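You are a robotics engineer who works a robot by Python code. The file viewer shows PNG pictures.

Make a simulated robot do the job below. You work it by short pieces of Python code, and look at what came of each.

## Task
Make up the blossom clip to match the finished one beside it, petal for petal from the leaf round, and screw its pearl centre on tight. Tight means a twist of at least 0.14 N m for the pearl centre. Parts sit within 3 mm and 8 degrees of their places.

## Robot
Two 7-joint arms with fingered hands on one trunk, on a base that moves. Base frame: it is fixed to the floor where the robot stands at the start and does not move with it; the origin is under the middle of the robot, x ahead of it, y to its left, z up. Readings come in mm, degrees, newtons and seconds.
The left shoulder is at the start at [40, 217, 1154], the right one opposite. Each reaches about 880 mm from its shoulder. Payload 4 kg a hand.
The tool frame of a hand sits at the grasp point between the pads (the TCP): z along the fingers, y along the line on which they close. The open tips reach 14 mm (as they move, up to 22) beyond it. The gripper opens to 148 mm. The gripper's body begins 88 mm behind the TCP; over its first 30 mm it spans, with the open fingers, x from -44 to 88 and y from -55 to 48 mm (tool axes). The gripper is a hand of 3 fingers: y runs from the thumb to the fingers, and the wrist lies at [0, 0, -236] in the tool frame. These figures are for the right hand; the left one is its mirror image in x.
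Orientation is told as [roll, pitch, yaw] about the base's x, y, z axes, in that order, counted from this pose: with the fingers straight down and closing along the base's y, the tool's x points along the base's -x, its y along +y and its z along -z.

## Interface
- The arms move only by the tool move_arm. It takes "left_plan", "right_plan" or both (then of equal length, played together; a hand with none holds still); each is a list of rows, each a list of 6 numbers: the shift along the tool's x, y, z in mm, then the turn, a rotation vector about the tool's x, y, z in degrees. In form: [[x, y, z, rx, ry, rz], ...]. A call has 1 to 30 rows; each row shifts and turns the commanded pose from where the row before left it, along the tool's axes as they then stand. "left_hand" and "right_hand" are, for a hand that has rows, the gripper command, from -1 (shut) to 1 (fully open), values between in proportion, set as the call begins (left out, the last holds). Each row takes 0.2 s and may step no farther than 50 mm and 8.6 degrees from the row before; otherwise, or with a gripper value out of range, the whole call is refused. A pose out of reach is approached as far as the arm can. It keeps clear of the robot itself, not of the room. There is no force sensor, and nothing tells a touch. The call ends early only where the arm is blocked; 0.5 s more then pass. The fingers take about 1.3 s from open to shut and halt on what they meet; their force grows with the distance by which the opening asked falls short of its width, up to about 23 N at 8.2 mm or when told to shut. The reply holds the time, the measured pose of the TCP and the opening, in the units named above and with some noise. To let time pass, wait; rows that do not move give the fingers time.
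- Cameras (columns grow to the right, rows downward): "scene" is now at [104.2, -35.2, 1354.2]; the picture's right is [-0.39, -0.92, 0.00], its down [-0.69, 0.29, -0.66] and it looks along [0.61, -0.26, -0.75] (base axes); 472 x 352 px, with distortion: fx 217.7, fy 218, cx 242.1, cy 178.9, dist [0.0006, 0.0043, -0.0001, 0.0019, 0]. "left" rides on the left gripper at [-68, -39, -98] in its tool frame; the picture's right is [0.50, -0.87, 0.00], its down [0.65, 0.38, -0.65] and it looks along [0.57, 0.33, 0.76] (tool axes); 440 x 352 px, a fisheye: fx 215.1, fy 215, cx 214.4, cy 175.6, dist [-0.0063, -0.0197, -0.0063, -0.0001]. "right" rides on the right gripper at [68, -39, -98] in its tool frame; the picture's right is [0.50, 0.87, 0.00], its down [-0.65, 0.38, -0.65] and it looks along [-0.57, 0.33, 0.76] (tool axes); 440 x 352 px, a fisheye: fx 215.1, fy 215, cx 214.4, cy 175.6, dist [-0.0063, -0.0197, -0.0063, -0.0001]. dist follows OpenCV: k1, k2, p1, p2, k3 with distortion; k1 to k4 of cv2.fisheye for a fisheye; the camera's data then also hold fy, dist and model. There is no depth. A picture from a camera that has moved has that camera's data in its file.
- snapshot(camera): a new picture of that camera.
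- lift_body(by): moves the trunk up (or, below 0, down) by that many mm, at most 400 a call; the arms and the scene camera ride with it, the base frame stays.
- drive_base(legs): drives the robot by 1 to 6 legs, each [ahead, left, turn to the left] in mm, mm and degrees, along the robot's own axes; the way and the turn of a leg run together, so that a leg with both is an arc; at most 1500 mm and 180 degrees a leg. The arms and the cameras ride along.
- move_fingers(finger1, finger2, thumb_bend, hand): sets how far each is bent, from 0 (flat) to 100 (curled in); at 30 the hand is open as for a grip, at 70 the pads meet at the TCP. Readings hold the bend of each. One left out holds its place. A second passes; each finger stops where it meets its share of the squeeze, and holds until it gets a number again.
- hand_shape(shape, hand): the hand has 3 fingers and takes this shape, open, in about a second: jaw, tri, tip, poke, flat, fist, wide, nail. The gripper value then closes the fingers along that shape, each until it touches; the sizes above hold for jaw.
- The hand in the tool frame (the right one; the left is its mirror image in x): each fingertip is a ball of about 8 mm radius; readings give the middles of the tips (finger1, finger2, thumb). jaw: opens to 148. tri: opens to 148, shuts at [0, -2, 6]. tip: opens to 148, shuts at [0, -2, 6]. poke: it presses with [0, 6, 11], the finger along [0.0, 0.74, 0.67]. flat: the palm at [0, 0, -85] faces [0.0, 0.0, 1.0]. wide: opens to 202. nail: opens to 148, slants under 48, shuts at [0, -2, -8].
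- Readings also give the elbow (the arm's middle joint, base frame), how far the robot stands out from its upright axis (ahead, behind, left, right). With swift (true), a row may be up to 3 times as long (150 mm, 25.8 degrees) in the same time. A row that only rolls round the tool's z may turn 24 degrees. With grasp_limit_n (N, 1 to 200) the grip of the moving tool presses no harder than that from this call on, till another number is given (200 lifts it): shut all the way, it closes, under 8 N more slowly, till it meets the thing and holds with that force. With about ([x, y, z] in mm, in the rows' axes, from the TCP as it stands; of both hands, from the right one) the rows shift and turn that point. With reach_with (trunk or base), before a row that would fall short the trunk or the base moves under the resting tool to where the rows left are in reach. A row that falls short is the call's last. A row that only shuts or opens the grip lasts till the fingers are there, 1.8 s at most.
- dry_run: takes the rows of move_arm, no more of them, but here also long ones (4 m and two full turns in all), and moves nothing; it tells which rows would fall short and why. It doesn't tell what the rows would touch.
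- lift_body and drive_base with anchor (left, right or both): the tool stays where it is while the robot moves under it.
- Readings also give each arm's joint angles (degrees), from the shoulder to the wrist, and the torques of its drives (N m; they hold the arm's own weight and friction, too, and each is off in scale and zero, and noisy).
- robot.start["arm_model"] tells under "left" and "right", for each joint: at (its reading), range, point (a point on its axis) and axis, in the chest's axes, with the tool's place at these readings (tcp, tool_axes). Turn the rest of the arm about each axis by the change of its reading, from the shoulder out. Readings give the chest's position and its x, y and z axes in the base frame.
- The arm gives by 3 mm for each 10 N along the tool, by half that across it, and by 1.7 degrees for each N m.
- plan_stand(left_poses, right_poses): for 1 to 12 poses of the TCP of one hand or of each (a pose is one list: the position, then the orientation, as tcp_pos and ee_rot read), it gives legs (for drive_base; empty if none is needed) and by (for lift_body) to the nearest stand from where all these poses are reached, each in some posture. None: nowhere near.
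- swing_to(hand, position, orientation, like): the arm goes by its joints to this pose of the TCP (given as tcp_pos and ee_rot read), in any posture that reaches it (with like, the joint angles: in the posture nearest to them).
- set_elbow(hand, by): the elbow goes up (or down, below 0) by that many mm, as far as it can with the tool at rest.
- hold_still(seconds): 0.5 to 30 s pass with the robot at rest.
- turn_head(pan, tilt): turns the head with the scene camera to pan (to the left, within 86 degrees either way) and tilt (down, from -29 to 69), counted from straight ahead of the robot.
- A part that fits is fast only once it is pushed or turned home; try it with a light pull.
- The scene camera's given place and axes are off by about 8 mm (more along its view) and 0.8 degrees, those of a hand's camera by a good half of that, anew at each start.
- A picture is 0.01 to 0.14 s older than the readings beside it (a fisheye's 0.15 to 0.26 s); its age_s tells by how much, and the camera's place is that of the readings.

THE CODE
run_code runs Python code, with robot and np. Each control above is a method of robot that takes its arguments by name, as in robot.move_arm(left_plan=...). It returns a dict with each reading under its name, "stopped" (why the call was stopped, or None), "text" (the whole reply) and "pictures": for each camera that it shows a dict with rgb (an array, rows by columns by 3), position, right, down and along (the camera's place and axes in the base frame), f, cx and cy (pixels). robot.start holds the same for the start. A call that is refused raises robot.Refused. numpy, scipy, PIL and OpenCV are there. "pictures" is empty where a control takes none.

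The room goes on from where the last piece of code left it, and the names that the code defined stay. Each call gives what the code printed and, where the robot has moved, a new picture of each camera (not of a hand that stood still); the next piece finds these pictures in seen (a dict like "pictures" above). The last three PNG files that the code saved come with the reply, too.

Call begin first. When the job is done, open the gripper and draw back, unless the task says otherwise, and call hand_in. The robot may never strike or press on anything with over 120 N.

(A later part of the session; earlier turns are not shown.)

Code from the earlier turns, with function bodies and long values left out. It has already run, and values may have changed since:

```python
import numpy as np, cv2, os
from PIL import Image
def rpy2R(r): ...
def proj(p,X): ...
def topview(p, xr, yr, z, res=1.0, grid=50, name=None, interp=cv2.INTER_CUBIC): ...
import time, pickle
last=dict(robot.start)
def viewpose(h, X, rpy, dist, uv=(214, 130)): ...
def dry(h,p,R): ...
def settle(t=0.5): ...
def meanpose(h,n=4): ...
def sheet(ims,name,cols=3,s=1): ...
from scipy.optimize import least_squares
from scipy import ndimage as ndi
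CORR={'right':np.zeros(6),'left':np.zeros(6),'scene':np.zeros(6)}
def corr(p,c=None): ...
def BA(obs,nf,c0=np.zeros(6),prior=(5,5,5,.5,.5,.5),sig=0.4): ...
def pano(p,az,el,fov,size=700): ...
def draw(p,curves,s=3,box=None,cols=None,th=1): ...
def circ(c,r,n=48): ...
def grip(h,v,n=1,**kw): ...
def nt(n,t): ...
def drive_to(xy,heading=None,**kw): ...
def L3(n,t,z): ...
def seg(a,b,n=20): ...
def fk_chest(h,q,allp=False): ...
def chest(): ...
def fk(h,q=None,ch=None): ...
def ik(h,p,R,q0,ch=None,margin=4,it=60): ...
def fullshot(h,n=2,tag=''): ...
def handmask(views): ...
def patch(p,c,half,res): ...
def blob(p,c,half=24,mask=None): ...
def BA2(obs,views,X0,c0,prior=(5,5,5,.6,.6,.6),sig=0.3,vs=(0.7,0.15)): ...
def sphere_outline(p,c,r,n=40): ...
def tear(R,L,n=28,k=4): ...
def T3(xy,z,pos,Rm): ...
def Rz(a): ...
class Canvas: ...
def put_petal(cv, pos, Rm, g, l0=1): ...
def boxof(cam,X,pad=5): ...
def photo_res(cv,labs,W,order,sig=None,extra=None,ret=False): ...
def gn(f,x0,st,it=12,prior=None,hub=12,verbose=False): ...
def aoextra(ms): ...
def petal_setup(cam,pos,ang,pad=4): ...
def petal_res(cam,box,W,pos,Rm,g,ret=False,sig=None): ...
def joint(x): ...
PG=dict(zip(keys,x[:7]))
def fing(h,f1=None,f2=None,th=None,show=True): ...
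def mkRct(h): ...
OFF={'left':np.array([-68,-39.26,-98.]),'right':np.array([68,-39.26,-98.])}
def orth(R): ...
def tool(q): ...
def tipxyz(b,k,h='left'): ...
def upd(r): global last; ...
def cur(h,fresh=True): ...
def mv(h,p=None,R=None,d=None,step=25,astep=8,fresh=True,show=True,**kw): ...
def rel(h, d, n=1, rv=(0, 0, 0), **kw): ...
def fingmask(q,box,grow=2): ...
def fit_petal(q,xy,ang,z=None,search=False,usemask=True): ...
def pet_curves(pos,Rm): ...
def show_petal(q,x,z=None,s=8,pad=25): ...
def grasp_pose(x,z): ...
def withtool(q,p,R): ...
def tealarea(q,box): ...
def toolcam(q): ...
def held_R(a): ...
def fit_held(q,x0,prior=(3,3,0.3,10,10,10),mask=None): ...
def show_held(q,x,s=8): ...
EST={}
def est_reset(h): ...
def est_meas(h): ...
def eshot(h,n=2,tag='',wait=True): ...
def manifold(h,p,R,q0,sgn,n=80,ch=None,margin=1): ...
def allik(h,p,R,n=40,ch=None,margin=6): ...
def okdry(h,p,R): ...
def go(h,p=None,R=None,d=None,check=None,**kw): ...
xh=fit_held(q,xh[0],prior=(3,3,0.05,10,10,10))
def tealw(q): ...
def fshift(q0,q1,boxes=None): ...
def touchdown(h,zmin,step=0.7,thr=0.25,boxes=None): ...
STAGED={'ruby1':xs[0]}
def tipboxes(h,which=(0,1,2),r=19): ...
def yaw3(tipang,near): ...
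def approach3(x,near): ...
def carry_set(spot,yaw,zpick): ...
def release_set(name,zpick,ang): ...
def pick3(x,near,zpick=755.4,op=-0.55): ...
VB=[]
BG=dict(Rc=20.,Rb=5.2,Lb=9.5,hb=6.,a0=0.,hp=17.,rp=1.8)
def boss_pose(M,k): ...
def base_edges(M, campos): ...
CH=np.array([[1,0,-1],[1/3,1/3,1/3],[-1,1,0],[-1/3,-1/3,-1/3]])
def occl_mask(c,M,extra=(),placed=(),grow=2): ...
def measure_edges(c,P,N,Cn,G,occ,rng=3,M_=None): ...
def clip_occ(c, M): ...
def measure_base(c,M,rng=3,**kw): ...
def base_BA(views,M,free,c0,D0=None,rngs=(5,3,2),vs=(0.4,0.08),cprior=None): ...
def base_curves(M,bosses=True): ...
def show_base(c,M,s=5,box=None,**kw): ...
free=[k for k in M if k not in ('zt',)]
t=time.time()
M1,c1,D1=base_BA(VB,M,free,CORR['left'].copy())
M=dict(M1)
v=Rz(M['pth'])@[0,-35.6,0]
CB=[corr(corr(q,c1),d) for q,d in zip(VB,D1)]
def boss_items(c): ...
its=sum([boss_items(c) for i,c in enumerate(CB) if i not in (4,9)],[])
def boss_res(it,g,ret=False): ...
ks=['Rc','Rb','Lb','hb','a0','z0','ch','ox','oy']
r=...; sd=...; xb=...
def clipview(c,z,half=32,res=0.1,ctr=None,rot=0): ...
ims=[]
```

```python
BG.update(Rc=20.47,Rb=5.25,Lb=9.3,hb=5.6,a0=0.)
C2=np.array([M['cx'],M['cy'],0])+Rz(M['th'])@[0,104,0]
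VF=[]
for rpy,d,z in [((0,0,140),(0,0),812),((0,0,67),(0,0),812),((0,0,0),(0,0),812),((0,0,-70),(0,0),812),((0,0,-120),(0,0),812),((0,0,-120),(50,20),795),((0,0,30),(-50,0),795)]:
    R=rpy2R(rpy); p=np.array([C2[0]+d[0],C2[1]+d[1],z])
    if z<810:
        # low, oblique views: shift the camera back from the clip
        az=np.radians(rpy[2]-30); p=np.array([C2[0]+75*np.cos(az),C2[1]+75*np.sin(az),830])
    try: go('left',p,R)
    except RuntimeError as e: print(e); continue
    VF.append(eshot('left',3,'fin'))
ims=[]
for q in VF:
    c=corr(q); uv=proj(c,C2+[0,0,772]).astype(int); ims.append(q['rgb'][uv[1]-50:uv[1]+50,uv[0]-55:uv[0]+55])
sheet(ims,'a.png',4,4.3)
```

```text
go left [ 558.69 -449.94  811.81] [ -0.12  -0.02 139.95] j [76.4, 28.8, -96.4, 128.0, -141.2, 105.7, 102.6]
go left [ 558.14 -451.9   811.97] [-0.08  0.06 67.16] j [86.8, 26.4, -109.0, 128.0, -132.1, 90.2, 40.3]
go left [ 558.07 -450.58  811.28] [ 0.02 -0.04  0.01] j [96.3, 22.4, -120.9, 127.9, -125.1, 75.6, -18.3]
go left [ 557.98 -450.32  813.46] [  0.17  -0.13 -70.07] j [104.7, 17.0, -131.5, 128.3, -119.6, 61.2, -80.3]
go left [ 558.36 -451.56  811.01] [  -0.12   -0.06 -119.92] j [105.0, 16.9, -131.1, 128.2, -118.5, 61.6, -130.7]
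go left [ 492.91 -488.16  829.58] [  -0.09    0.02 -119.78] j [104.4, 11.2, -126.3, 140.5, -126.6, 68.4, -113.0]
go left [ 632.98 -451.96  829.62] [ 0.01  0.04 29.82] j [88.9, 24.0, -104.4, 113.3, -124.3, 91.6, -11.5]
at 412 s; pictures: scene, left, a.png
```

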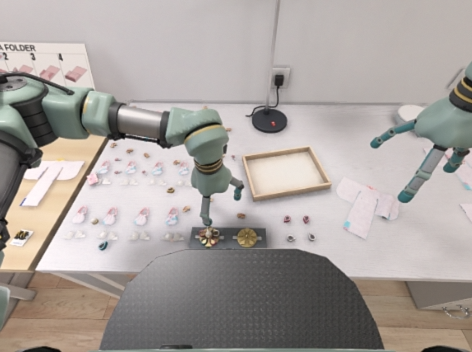

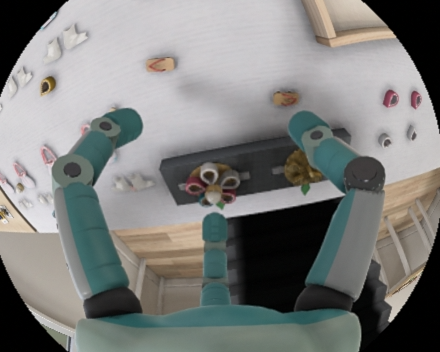

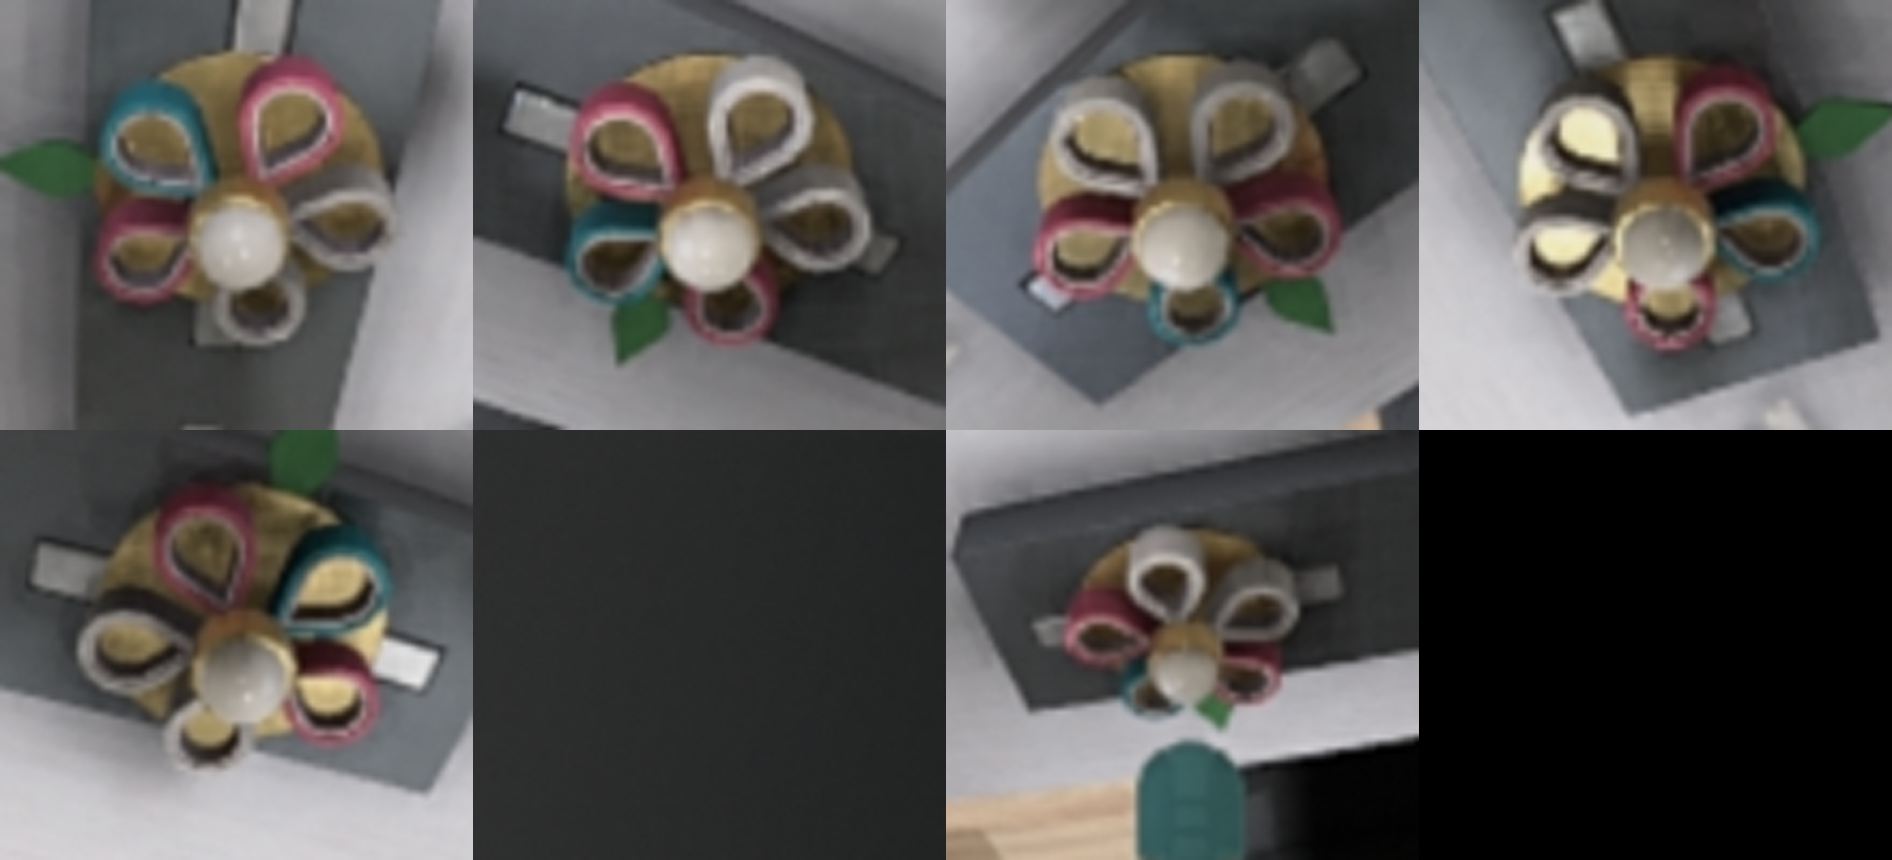

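```python
_go2=go
def go(h,p=None,R=None,d=None,**kw):
    p0,Ra,w=EST[h]; pp=p0 if p is None else np.array(p,float)
    if d is not None: pp=pp+np.array(d,float)
    RR=Ra if R is None else np.array(R,float)
    if RR.shape==(3,): RR=rpy2R(RR)
    x,y,hd=last['robot x, y, heading']; loc=Rz(-hd)@(pp+RR@OFF[h]-[x,y,0])
    if loc[0]<250 and abs(loc[1])<220: raise RuntimeError('camera too near the column %s'%loc)
    return _go2(h,pp,RR,**kw)
go('left',[640,-560,850],[0,0,30]); grip('left',1)
VS=[]
for yw in (130,50,-30,-110):
    if yw==130: go('left',[652,-690,850],[0,0,yw])
    go('left',[652,-690,792],[0,0,yw]); VS.append(eshot('left',3,'staged'))
sheet([topview(corr(q),(595,710),(-748,-633),752,0.25,20) for q in VS],'a.png',2,1.3)
```

```text
go left [ 639.79 -560.61  850.75] [-0.15  0.01 30.01] j [89.4, 7.9, -100.7, 106.2, -122.5, 95.3, -4.4]
go left [ 651.63 -689.74  850.74] [ -0.04   0.05 129.95] j [77.2, -11.6, -87.2, 87.4, -141.8, 116.0, 85.0]
go left [ 651.44 -689.96  791.47] [ -0.08  -0.02 129.91] j [71.8, -11.6, -92.2, 83.9, -143.1, 108.8, 86.5]
go left [ 652.35 -689.97  793.53] [-0.07  0.11 49.86] j [81.1, -12.5, -102.7, 83.9, -125.7, 93.4, 15.8]
go left [ 652.6  -689.52  791.75] [ -0.22   0.03 -30.03] j [88.9, -14.5, -110.4, 84.2, -112.6, 82.5, -59.4]
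go left [ 652.52 -689.91  791.45] [  -0.11   -0.04 -110.02] j [93.7, -16.7, -116.3, 84.2, -103.9, 74.5, -136.7]
at 429 s; pictures: scene, left, a.png
```

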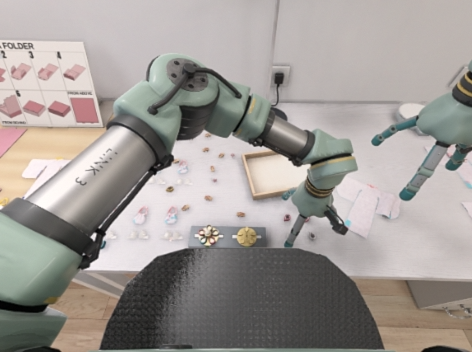

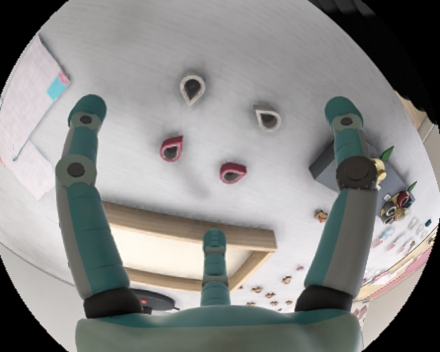

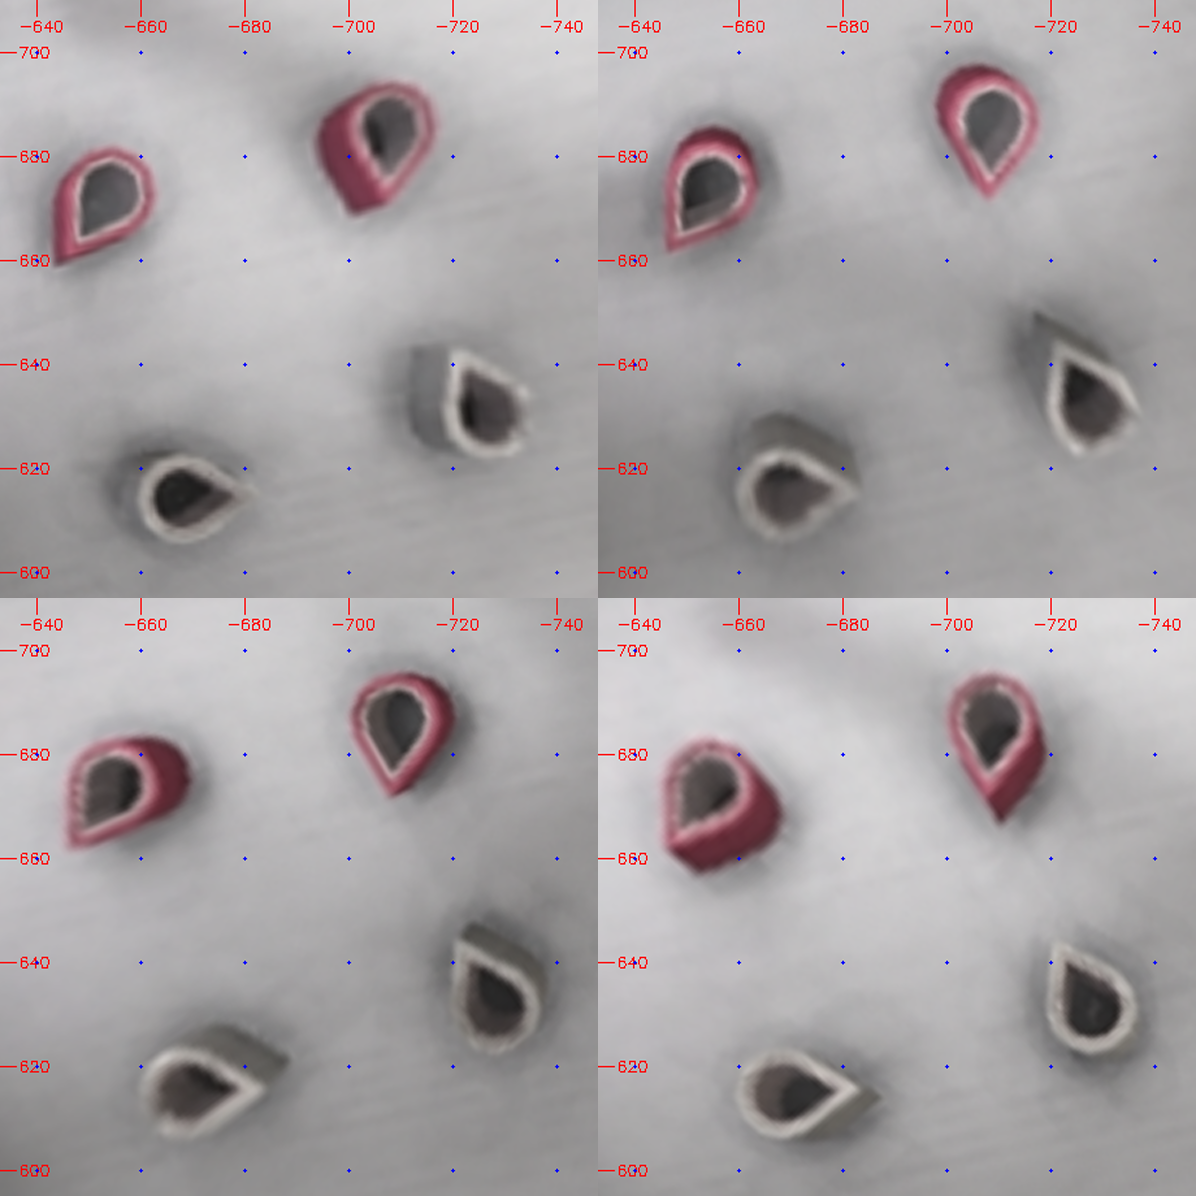

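```python
def put_petal(cv,pos,Rm,g,l0=1):
    o=tear(g['Ro'],g['Lo']); i=tear(g['Ri'],g['Li']); m=tear(g['Rm'],g['Lm']); db=g.get('db',0); dt=g.get('dt',0)
    ib=tear(g['Ri']+db,g['Li']+db*1.8)
    cv.put(l0,np.r_[T3(o,0,pos,Rm),T3(o,-g['H'],pos,Rm)],True)
    cv.put(l0+1,T3(o,0,pos,Rm)); cv.put(l0+2,T3(m,0,pos,Rm))
    hm=cv.put(l0+3,T3(i,0,pos,Rm)); cv.put(l0+4,T3(ib,-g['H'],pos,Rm),clip=hm)
nm=list(STAGED); CS=[corr(q) for q in VS]
P0=np.array([np.mean([fit_petal(q,STAGED[n][:2],STAGED[n][2],z=752)[0] for q in VS],0) for n in nm]); print(nm,P0)
SU=[[petal_setup(c,np.r_[p[:2],752],p[2]) for p in P0] for c in CS]
keys=['Ro','Lo','Ri','Li','Rm','Lm','H','db']
def joint(x):
    r=[]; 
    for k,c in enumerate(CS):
        cc=dict(c); cc['position']=c['position']+x[32+3*k:35+3*k]
        for j,n in enumerate(nm):
            g=dict(zip(keys,x[:8] if n[0]=='r' else x[8:16])); p=x[16+4*j:20+4*j]
            r.append(petal_res(cc,*SU[k][j],p[:3],Rz(p[3]),g))
    return np.concatenate(r)
g0=[PG.get(k,0) for k in keys]
x=np.r_[g0,g0,np.c_[P0[:,:2],[752]*4,P0[:,2]].ravel(),np.zeros(12)]
st=np.r_[[.15,.3,.15,.3,.15,.3,.4,.2]*2,[.2,.2,.3,1.5]*4,[.2]*12]
t=time.time(); x,r,sd=gn(joint,x,st,prior=(x.copy(),np.r_[[3]*16,[5,5,5,20]*4,[0.08]*12]),it=7); print(time.time()-t,r)
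print(dict(zip(keys,x[:8].round(2))));print(dict(zip(keys,x[8:16].round(2)))); print(x[16:32].reshape(4,4)); print(x[32:].reshape(4,3))
XJ=x.copy()
ims=[]
for k,j in [(0,0),(1,2),(2,2),(3,0),(0,3),(3,1)]:
    cc=dict(CS[k]); cc['position']=cc['position']+x[32+3*k:35+3*k]; p=x[16+4*j:20+4*j]
    m,im=petal_res(cc,*SU[k][j],p[:3],Rz(p[3]),dict(zip(keys,x[:8] if nm[j][0]=='r' else x[8:16])),ret=True)
    ims+=[np.clip(np.concatenate([im,m*SU[k][j][1][...,None]],0),0,255).astype(np.uint8)]
sheet(ims,'a.png',6,7)
```

```text
['ruby1', 'white2', 'ruby2', 'white1'] [[ 686.53 -708.59  177.05]
 [ 631.15 -727.74   28.36]
 [ 674.3  -655.03  145.67]
 [ 614.86 -668.57  272.67]]
24.484105587005615 7.20020779633931
{'Ro': np.float64(8.51), 'Lo': np.float64(14.83), 'Ri': np.float64(5.67), 'Li': np.float64(10.42), 'Rm': np.float64(6.76), 'Lm': np.float64(12.02), 'H': np.float64(9.55), 'db': np.float64(0.16)}
{'Ro': np.float64(8.56), 'Lo': np.float64(15.0), 'Ri': np.float64(5.69), 'Li': np.float64(10.37), 'Rm': np.float64(7.69), 'Lm': np.float64(13.86), 'H': np.float64(9.84), 'db': np.float64(0.22)}
[[ 686.52 -708.65  751.79  177.36]
 [ 631.11 -727.82  751.84   28.78]
 [ 673.75 -654.44  751.84  146.21]
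 [ 614.78 -668.51  751.89  272.53]]
[[ 0.63 -0.36  0.32]
 [-0.4   0.19 -0.14]
 [-0.13  0.05  0.36]
 [-0.11  0.11 -0.31]]
at 429 s; pictures: a.png
```

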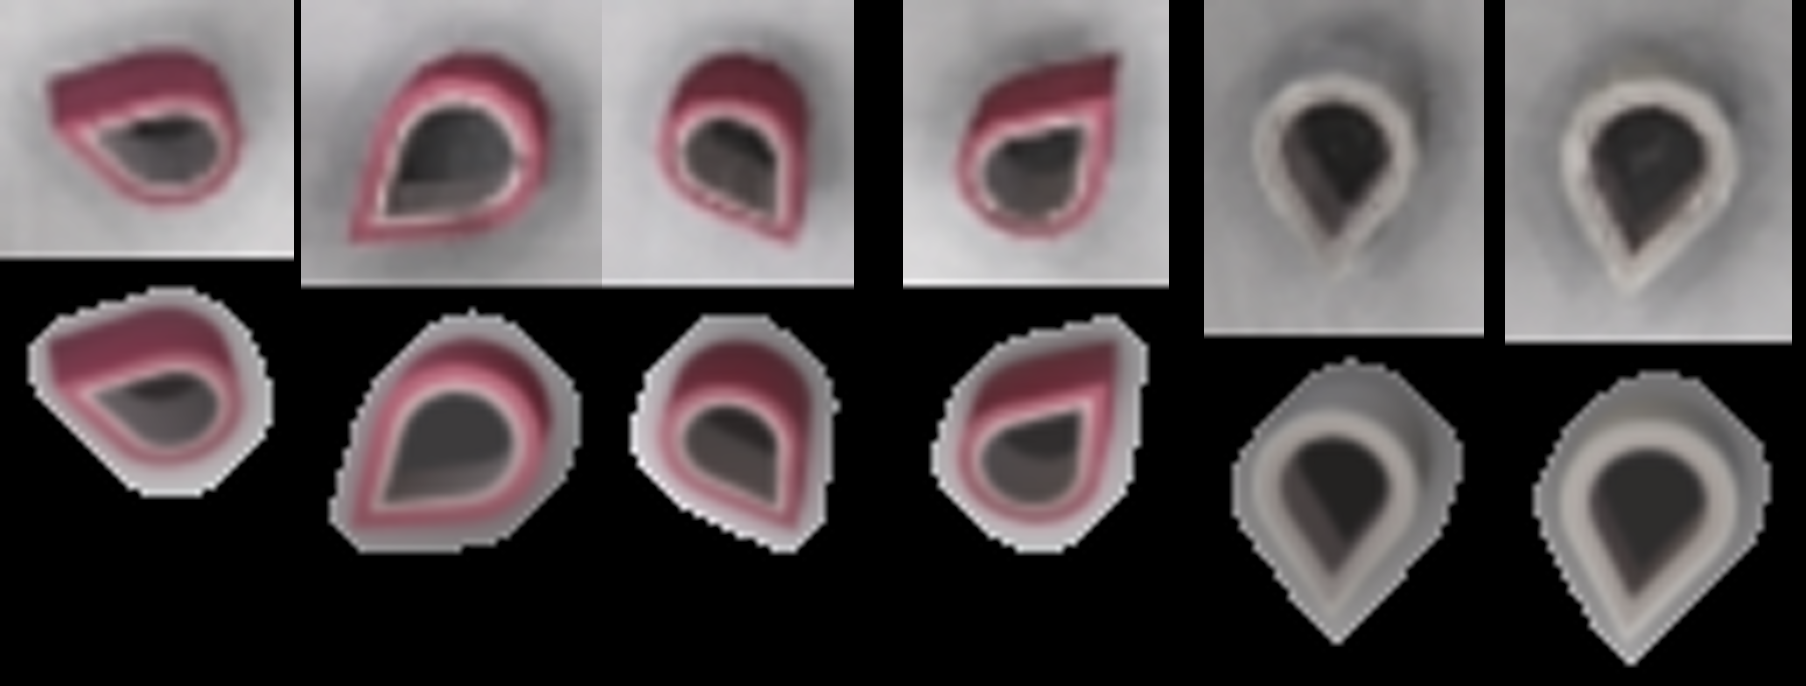

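```python
PG=dict(Ro=8.53,Lo=14.9,Ri=5.68,Li=10.4,Rm=6.78,Lm=12.1,H=9.7,db=0.15); ZT=742.1
for j,n in enumerate(nm): STAGED[n]=XJ[16+4*j:20+4*j][[0,1,3]]
upd(robot.hand_shape(shape='jaw',hand='left'))
fing('left',59.5,59.5,10); fing('left',59.5,59.5,10)
YG=8.0
def approach2(x,yaw=None,zpick=755.4):
    def gp(x,z):
        yw=x[2]+90
        if yaw is not None: yw=yaw+((yw-yaw+180)%360-180)
        R=rpy2R([0,0,yw]); return np.r_[x[:2],z]-R@np.array([0,YG,0]),R
    go('left',*gp(x,785)); q=eshot('left'); x,r=fit_petal(q,x[:2],x[2]); print(x,r)
    go('left',*gp(x,762),step=8); q=eshot('left'); x,r=fit_petal(q,x[:2],x[2]); print(x,r)
    go('left',*gp(x,zpick),step=3); q=eshot('left'); x,r=fit_petal(q,x[:2],x[2]); print(x,r)
    p,R,_=EST['left']; xt=R.T@(np.r_[x[:2],ZT+PG['H']]-p); print('in tool',xt)
    return x,xt,q
x,xt,q=approach2(STAGED['ruby1'])
def st(tag='',fit=True):
    global xh
    q=eshot('left',1); s=''
    if fit: xh=fit_held(q,np.r_[xh[0][:2]+0.1,xt[2],0,0,xh[0][5]],prior=(3,3,0.05,10,10,10)); s=str(xh[0])+' %.1f'%xh[1]
    print(tag,'z %.1f'%EST['left'][0][2],last['left_bend'][:2],last['left_fingertips'][:2],s); return q
xh=(np.r_[xt,0,0,-90],)
ims=[st('open')]
for b in (63,64.2,65):
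    fing('left',b,b,show=False); ims.append(st(b))
go('left',d=[0,0,8],step=4,show=False); ims.append(st('lift'))
settle(3); ims.append(st('wait'))
sheet([i['rgb'][120:220,160:270] for i in ims],'a.png',3,5)
```

```text
{'finger1': 59.5, 'finger2': 59.5, 'thumb_bend': 10.0} [54.0, 54.0, 30.0] [[-31.1, 17.8, 10.0], [31.1, 17.9, 10.1], [0.1, -104.8, -7.1]] 113.0
{'finger1': 59.5, 'finger2': 59.5, 'thumb_bend': 10.0} [59.0, 59.0, 18.0] [[-24.7, 13.6, 5.6], [24.2, 14.0, 6.1], [0.2, -110.3, -10.3]] 112.0
go left [ 677.91 -708.36  784.56] [ -0.12   0.13 -92.49] j [90.4, -20.5, -116.5, 73.1, -103.0, 76.6, -126.6]
[ 686.73 -709.29  177.72] 8.129256066211504
go left [ 678.46 -709.18  761.61] [  0.16  -0.03 -92.35] j [87.7, -21.0, -118.0, 71.5, -104.4, 74.6, -125.9]
[ 685.97 -709.27  178.26] 10.211215032743151
go left [ 678.32 -709.1   755.5 ] [  0.21  -0.06 -91.82] j [84.8, -20.4, -116.1, 70.4, -108.5, 77.1, -126.6]
[ 685.33 -709.15  177.47] 13.900835799375653
in tool [0.17 6.99 3.73]
open z 755.5 [59.0, 59.0] [[-24.7, 13.6, 5.6], [24.2, 14.0, 6.1]] [  0.07   6.97   3.8    1.78  -0.24 -91.14] 12.9
63 z 755.5 [63.0, 63.0] [[-18.9, 10.8, 5.9], [17.6, 9.8, 5.0]] [  0.22   7.03   3.8    2.03  -0.24 -91.53] 11.9
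64.2 z 755.5 [64.0, 64.0] [[-16.8, 11.0, 5.9], [16.7, 8.5, 6.1]] [ -0.73   6.5    3.74   2.7    0.95 -91.47] 11.9
65 z 755.5 [65.0, 65.0] [[-15.0, 7.5, 6.4], [15.2, 7.8, 6.6]] [ -0.57   4.58   3.59   1.68   0.34 -87.79] 12.3
lift z 763.5 [65.0, 65.0] [[-15.0, 7.5, 6.4], [15.2, 7.8, 6.6]] [ -0.44   4.72   3.74   1.96   1.66 -87.77] 9.9
wait z 763.5 [65.0, 65.0] [[-15.0, 7.5, 6.4], [15.2, 7.8, 6.6]] [ -0.22   4.75   3.92   0.49   2.19 -87.68] 9.9
at 447 s; pictures: scene, left, a.png
```

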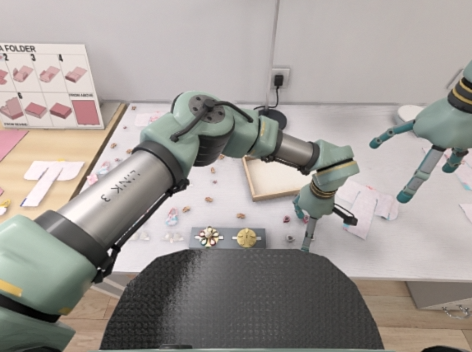

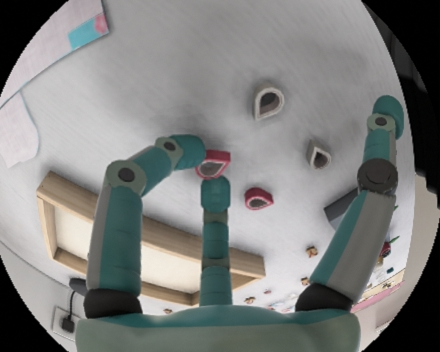

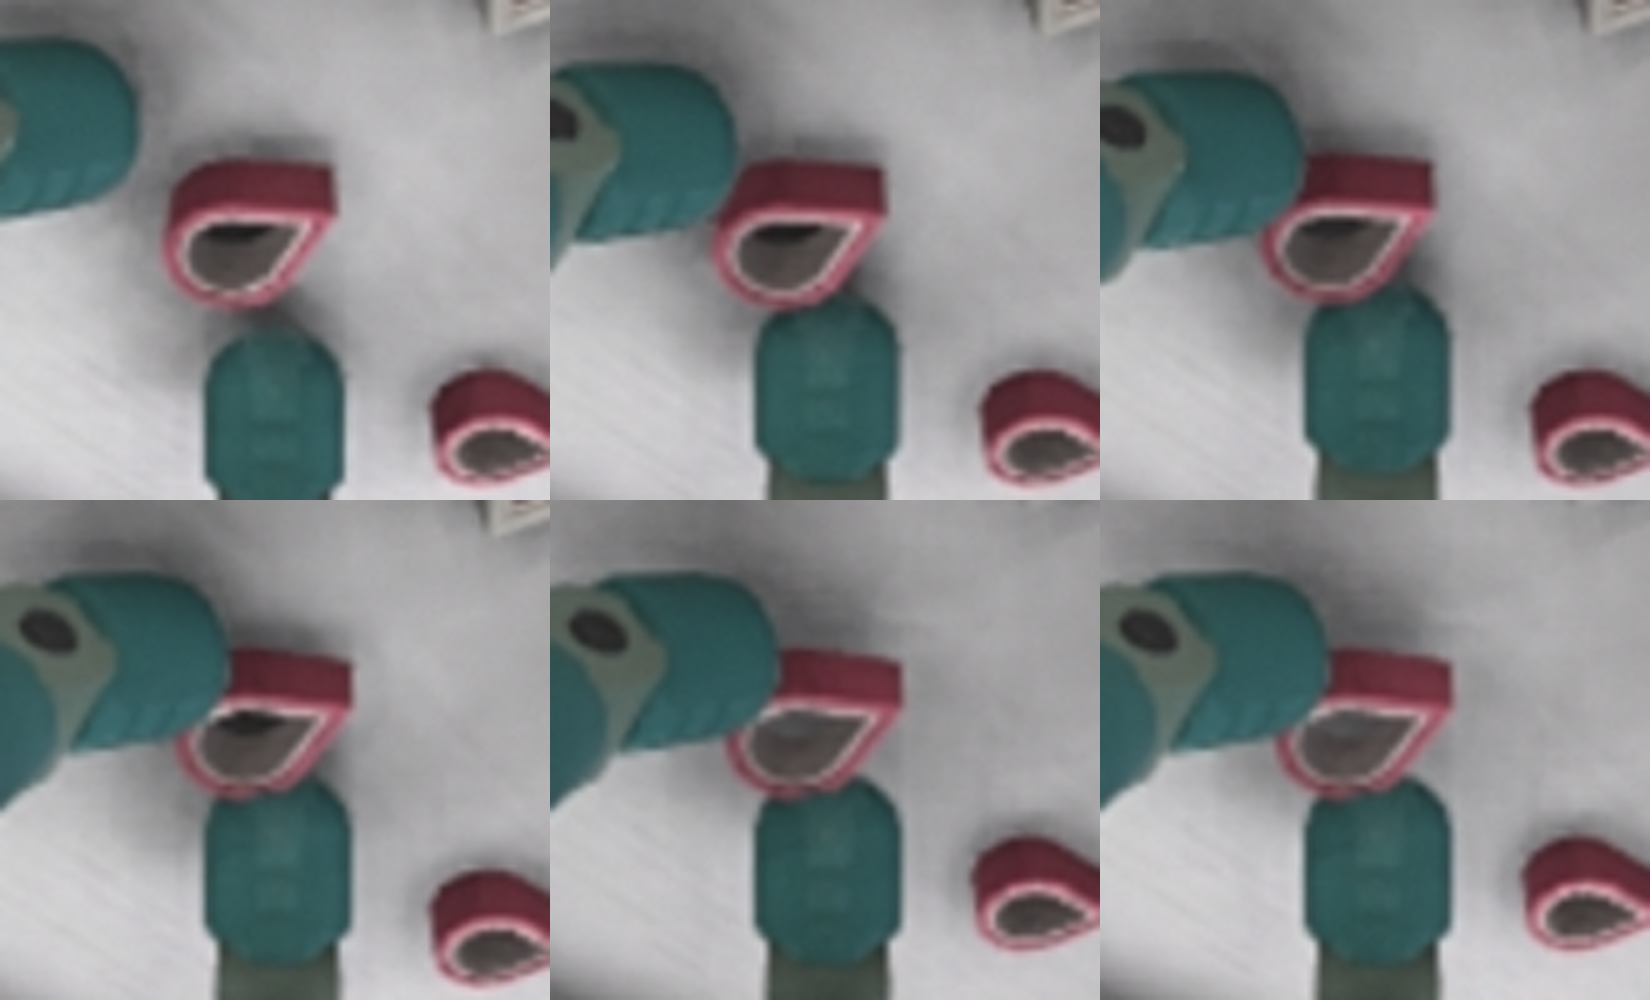

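```python
for qq in (ims[0],ims[-2],ims[-1]):
    print(fit_held(qq,np.r_[xh[0][:2]+0.1,xt[2],0,0,-89],prior=(3,3,3,10,10,10)))
c=toolcam(ims[0]); xx=fit_held(ims[0],[0,7,3.8,0,0,-91],prior=(3,3,0.05,.5,.5,10))[0]
b=np.array([180,135,245,195]); W=ndi.binary_dilation(Canvas(c,b).masks([0],.5)[0]<2)&~fingmask(ims[0],b,1)
cv=Canvas(c,b); put_petal(cv,xx[:3],held_R(xx[3:]),PG); W&=ndi.binary_dilation(cv.masks([0],.5)[0]<0.7,iterations=3)
m,im=petal_res(c,b,W,xx[:3],held_R(xx[3:]),PG,ret=True)
sheet([np.clip(a,0,255).astype(np.uint8) for a in (im,m*W[...,None],128+3*(im-m)*W[...,None])],'a.png',3,9)
go('left',d=[0,0,-6],step=3,show=False); q0=st('down')
for k in range(7):
    go('left',d=[0,0,-0.6],show=False); q=st(''); s=fshift(q0,q); print('    ',s,last['left_joint torques'])
    if np.abs(s).max()>0.5: break
```

```text
(array([ -0.3 ,   6.68,   3.29,   2.24,  -0.14, -91.24]), np.float64(13.132382698874144), array([0.1 , 0.08, 0.16, 0.47, 0.4 , 0.42]))
(array([  0.08,   4.95,   4.39,   2.83,   2.92, -89.21]), np.float64(9.898371965433512), array([0.11, 0.07, 0.16, 0.58, 0.54, 0.5 ]))
(array([ -0.11,   4.87,   4.11,   1.83,   2.67, -88.27]), np.float64(9.870633547679715), array([0.11, 0.07, 0.15, 0.54, 0.51, 0.43]))
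down z 757.4 [65.0, 65.0] [[-15.0, 7.5, 6.4], [15.2, 7.8, 6.6]] [ -0.27   4.63   3.88   2.58  -0.38 -89.36] 12.9
 z 756.8 [65.0, 65.0] [[-15.0, 7.5, 6.4], [15.2, 7.8, 6.6]] [ -0.39   4.69   3.71   3.11   1.09 -89.53] 10.7
     [ 0.02 -0.04  0.02  0.01] [12.63, -3.54, 7.8, -3.39, 0.08, 0.17, -0.16]
 z 756.2 [65.0, 65.0] [[-15.0, 7.5, 6.4], [15.2, 7.8, 6.6]] [ -0.49   4.6    3.68   1.95   0.28 -88.08] 11.4
     [0.09 0.01 0.02 0.03] [12.42, -3.64, 8.07, -3.72, 0.1, 0.1, -0.12]
 z 755.7 [65.0, 65.0] [[-14.2, 7.3, 5.6], [15.2, 7.8, 6.6]] [ -0.23   4.64   3.8    2.34   0.03 -89.43] 12.9
     [ 0.04 -0.01  0.   -0.  ] [13.05, -3.39, 8.59, -3.01, 0.03, 0.14, -0.2]
 z 755.2 [65.0, 65.0] [[-14.2, 7.3, 5.6], [15.2, 7.8, 6.6]] [ -0.24   4.68   3.61   1.86   0.79 -88.99] 11.3
     [0.18 0.13 0.01 0.09] [12.11, -3.35, 7.68, -3.4, 0.04, 0.1, -0.16]
 z 754.8 [66.0, 65.0] [[-14.2, 7.3, 5.6], [15.2, 7.8, 6.6]] [  0.16   4.76   3.75   2.04   0.48 -89.52] 11.3
     [0.25 0.07 0.04 0.16] [12.32, -3.74, 7.95, -3.61, 0.08, -0.04, -0.24]
 z 754.4 [66.0, 65.0] [[-13.7, 7.8, 6.1], [15.2, 7.8, 6.6]] [  0.42   4.79   3.62   1.38  -0.76 -87.1 ] 11.7
     [0.47 0.28 0.14 0.51] [11.9, -2.98, 7.55, -3.1, 0.06, 0.13, -0.13]
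at 454 s; pictures: scene, left, a.png
```

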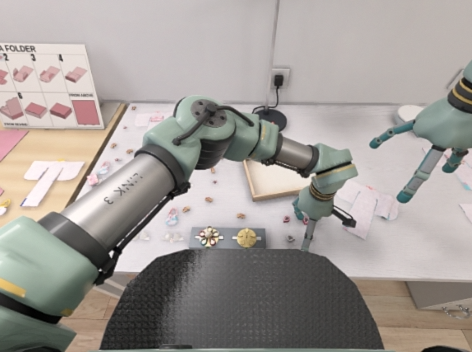

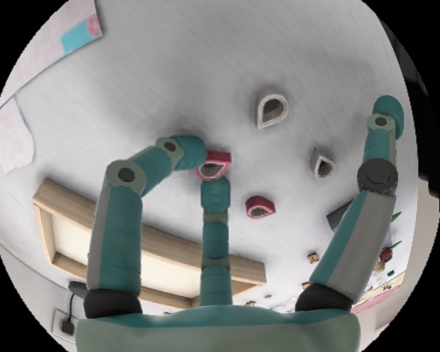

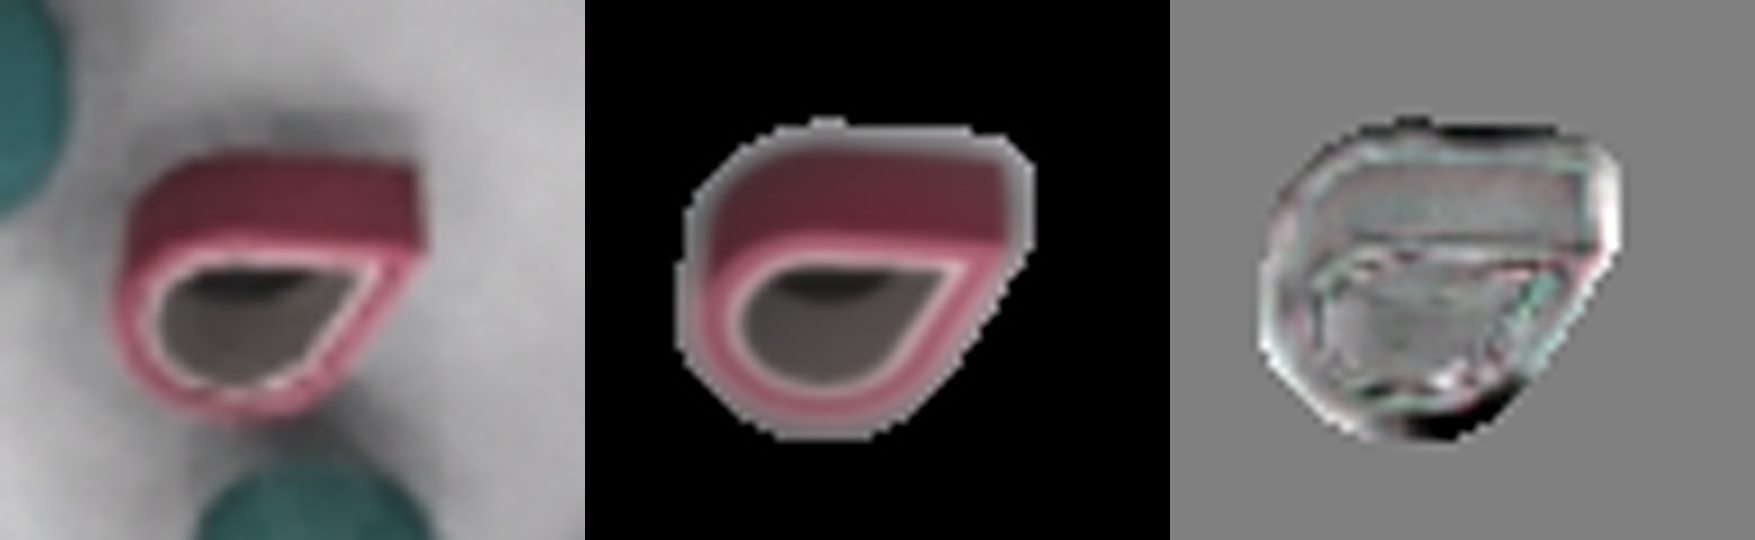

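```python
go('left',d=[0,0,1.0],show=False); st('up')
for b in (64,62.5,60):
    fing('left',b,b,show=False); st(b)
go('left',d=[0,0,24],step=8); q=eshot('left'); STAGED['ruby1']=fit_petal(q,STAGED['ruby1'][:2]+[-2,0],178)[0]; print(STAGED['ruby1'])
go('left',d=[0,0,70]); go('left',[600,-450,850],[0,0,0]); grip('left',0.35)
go('left',[510,-140,830],[0,0,30])
VT=[]
for yw in (30,110,190):
    go('left',[508,-136,795],[0,0,yw]); VT.append(eshot('left',3,'teal'))
sheet([topview(corr(q),(440,580),(-210,-60),750,0.25,20) for q in VT],'a.png',3)
```

```text
up z 755.4 [66.0, 65.0] [[-15.7, 7.2, 6.0], [15.2, 7.8, 6.6]] [  0.16   4.75   3.77   2.21   0.84 -90.07] 10.9
64 z 755.4 [64.0, 64.0] [[-16.6, 9.7, 6.2], [17.4, 10.2, 6.0]] [  0.18   5.53   3.8    0.57  -1.52 -86.98] 11.2
62.5 z 755.4 [62.0, 62.0] [[-19.8, 10.3, 5.8], [19.5, 11.1, 5.6]] [  0.06   5.51   3.9   -1.01  -1.45 -84.76] 12.1
60 z 755.4 [60.0, 60.0] [[-23.4, 13.6, 6.8], [23.0, 13.3, 6.1]] [ -0.05   5.45   3.77   0.42  -1.19 -86.05] 12.0
go left [ 678.1  -709.14  779.09] [  0.2   -0.1  -91.82] j [87.7, -19.8, -114.7, 72.8, -107.4, 78.3, -126.1]
[ 683.39 -709.3   174.13]
go left [ 677.68 -709.32  849.3 ] [  0.16  -0.12 -91.81] j [96.1, -18.4, -109.9, 77.2, -103.4, 82.9, -127.1]
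go left [ 600.18 -450.55  851.07] [0.33 0.04 0.06] j [93.9, 25.1, -107.7, 121.1, -121.7, 89.1, -34.2]
go left [ 509.16 -138.75  828.87] [-0.21  0.03 30.  ] j [96.7, 75.1, -115.3, 117.7, -122.2, 85.9, -55.9]
go left [ 508.39 -135.82  794.96] [ 0.07  0.08 29.94] j [91.7, 73.6, -116.0, 115.7, -123.7, 80.6, -53.2]
go left [ 507.8  -135.67  794.43] [ -0.04   0.05 109.96] j [79.8, 74.6, -102.9, 115.2, -126.8, 83.6, 24.7]
go left [ 508.36 -136.98  796.18] [  -0.05   -0.23 -169.94] j [70.7, 74.5, -92.1, 114.9, -129.5, 87.6, 102.8]
at 477 s; pictures: scene, left, a.png
```

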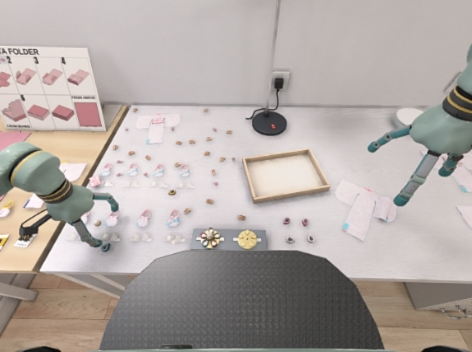

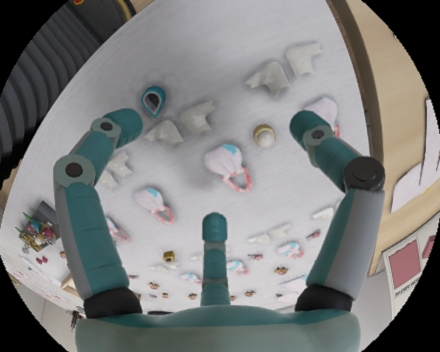

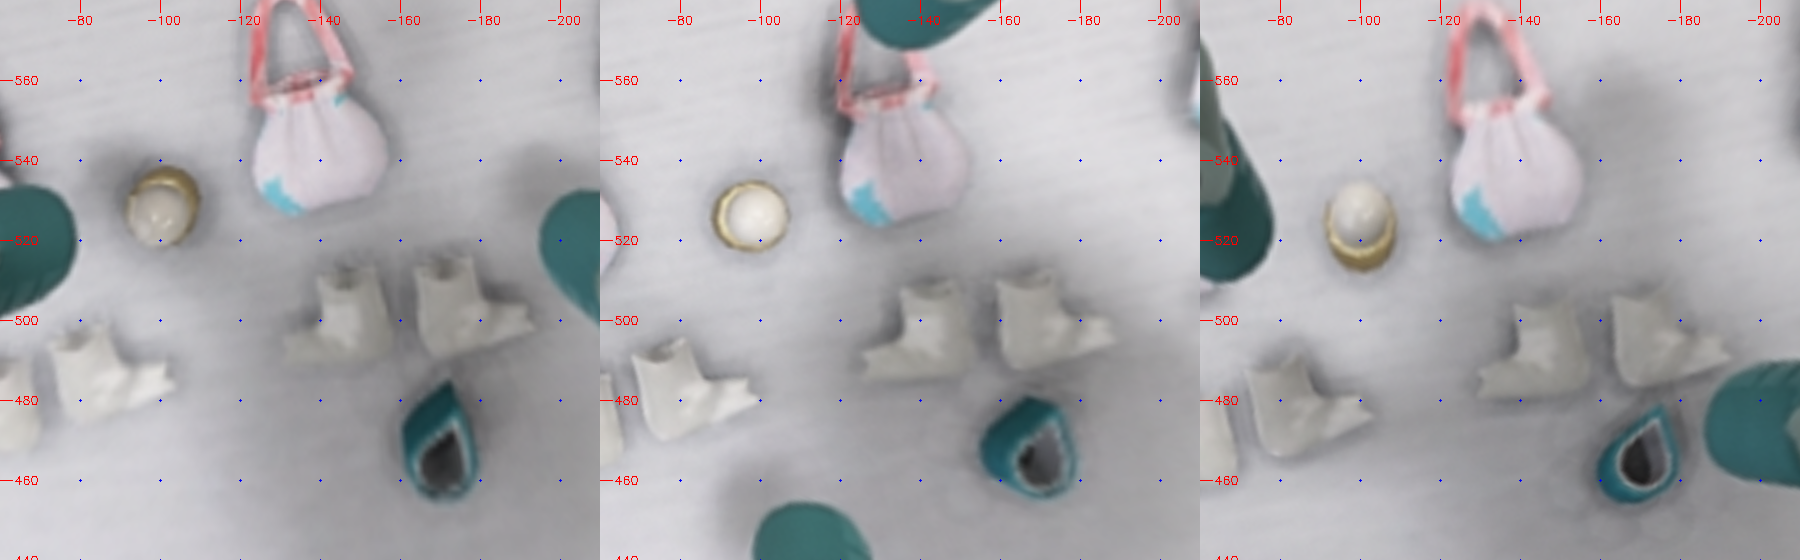

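```python
def fingmask(q,box,grow=2):
    im=q['rgb'][box[1]:box[3],box[0]:box[2]].astype(float)
    m=(im[...,1]>im[...,0]*1.25+3)&(im[...,1]>im[...,2]*0.96)
    lab,n=ndi.label(ndi.binary_opening(m,iterations=2)); keep=np.zeros_like(m)
    for k in range(1,n+1):
        a=lab==k
        if a[0].any() or a[-1].any() or a[:,0].any() or a[:,-1].any(): keep|=a
    return ndi.binary_dilation(keep,iterations=grow)
HELDMASK=fingmask(ims[-1],(0,0,440,352),1)
im=ims[-1]['rgb'].astype(float); HELDMASK=ndi.binary_dilation(ndi.binary_opening((im[...,1]>im[...,0]*1.2+3)&(im[...,1]>im[...,2]*0.9)),iterations=1)
xs=[fit_petal(q,(465,-171),-20,usemask=False) for q in VT]; print(xs)
x=np.mean([a[0] for a in xs],0)
go('left',np.r_[x[:2],815],[0,0,70])
upd(robot.hand_shape(shape='jaw',hand='left'))
def prep2(th=0):
    fing('left',59.5,59.5,th,show=False); fing('left',59.5,59.5,th,show=False); fing('left',59.5,59.5)
prep2()
YG=8.8
x,xt,q=approach2(x)
Image.fromarray(show_petal(q,x)).save('a.png')
```

```text
[(array([ 465.36, -170.18,  -18.23]), np.float64(7.699764514699703)), (array([ 464.69, -168.87,  -16.37]), np.float64(5.43584287289701)), (array([ 463.95, -170.05,  -17.24]), np.float64(5.497360239961766))]
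go left [ 465.39 -168.96  815.29] [-0.16 -0.27 70.14] j [79.0, 79.2, -102.0, 128.0, -132.2, 87.2, -8.1]
{'finger1': 59.5, 'finger2': 59.5} [59.0, 59.0, 0.0] [[-25.1, 14.8, 6.2], [23.7, 14.0, 6.6], [0.9, -112.1, -14.9]] 114.7
go left [ 472.46 -172.83  785.18] [-0.03  0.16 72.86] j [75.3, 76.7, -102.0, 125.2, -132.7, 83.8, -3.6]
[ 465.4  -170.19  -16.76] 6.915918271105025
go left [ 473.91 -173.13  762.07] [-0.01  0.18 72.99] j [73.4, 75.7, -102.4, 123.8, -133.5, 81.6, -2.5]
[ 465.8  -170.03  -16.58] 6.751134218260182
go left [ 474.25 -172.45  755.46] [ 0.14 -0.09 73.37] j [72.6, 75.0, -102.7, 123.1, -134.4, 81.1, -1.4]
[ 465.44 -170.52  -17.06] 7.5455072423394505
in tool [0.67 8.99 3.68]
at 489 s; pictures: scene, left, a.png
```

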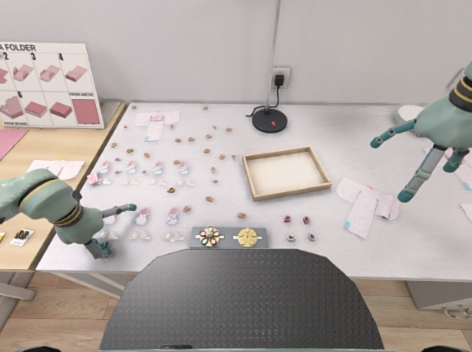

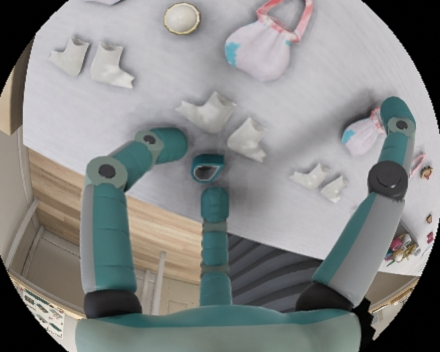

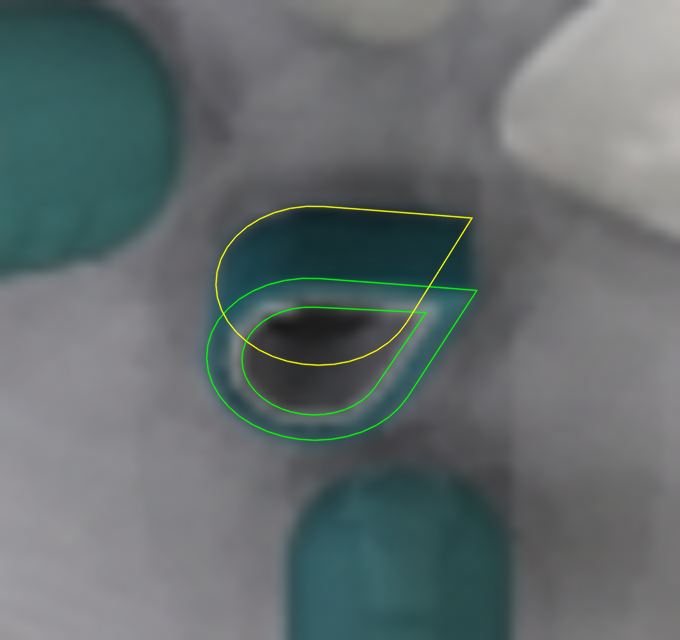

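```python
def st(tag='',n=1,zs=0.05):
    global xh
    q=eshot('left',n); xh=fit_held(q,np.r_[xh[0][:2]+0.07,ZH,0,0,xh[0][5]],prior=(3,3,zs,4,4,10),mask=HELDMASK)
    print(tag,'z %.1f'%EST['left'][0][2],last['left_bend'][:2],last['left_fingertips'][:2],xh[0],'%.1f'%xh[1]); return q
def pinch(xt):
    global xh,ZH
    ZH=xt[2]; xh=(np.r_[xt,0,0,-90],); ims=[]
    for b in (63,64.2,65):
        fing('left',b,b,show=False); ims.append(show_held(st(b),xh[0],6))
    go('left',d=[0,0,10],step=4,show=False); ims.append(show_held(st('lift',2),xh[0],6))
    return ims
ims=pinch(xt); sheet(ims,'a.png',4)
```

```text
63 z 755.5 [63.0, 63.0] [[-18.7, 11.7, 6.7], [18.5, 9.8, 5.8]] [  0.81   8.99   3.7    0.67  -0.69 -90.38] 8.6
64.2 z 755.5 [64.0, 64.0] [[-16.7, 10.1, 6.2], [17.8, 8.9, 6.5]] [ -0.51   8.24   3.66   1.44  -1.35 -93.02] 9.1
65 z 755.5 [65.0, 65.0] [[-14.6, 8.1, 5.6], [14.6, 9.3, 6.6]] [ -0.22   6.96   3.69   1.23  -4.71 -90.35] 9.2
lift z 765.2 [65.0, 65.0] [[-14.8, 6.2, 6.8], [14.6, 9.3, 6.6]] [ -0.27   6.99   3.77   1.59  -5.18 -87.36] 7.6
at 495 s; pictures: scene, left
```

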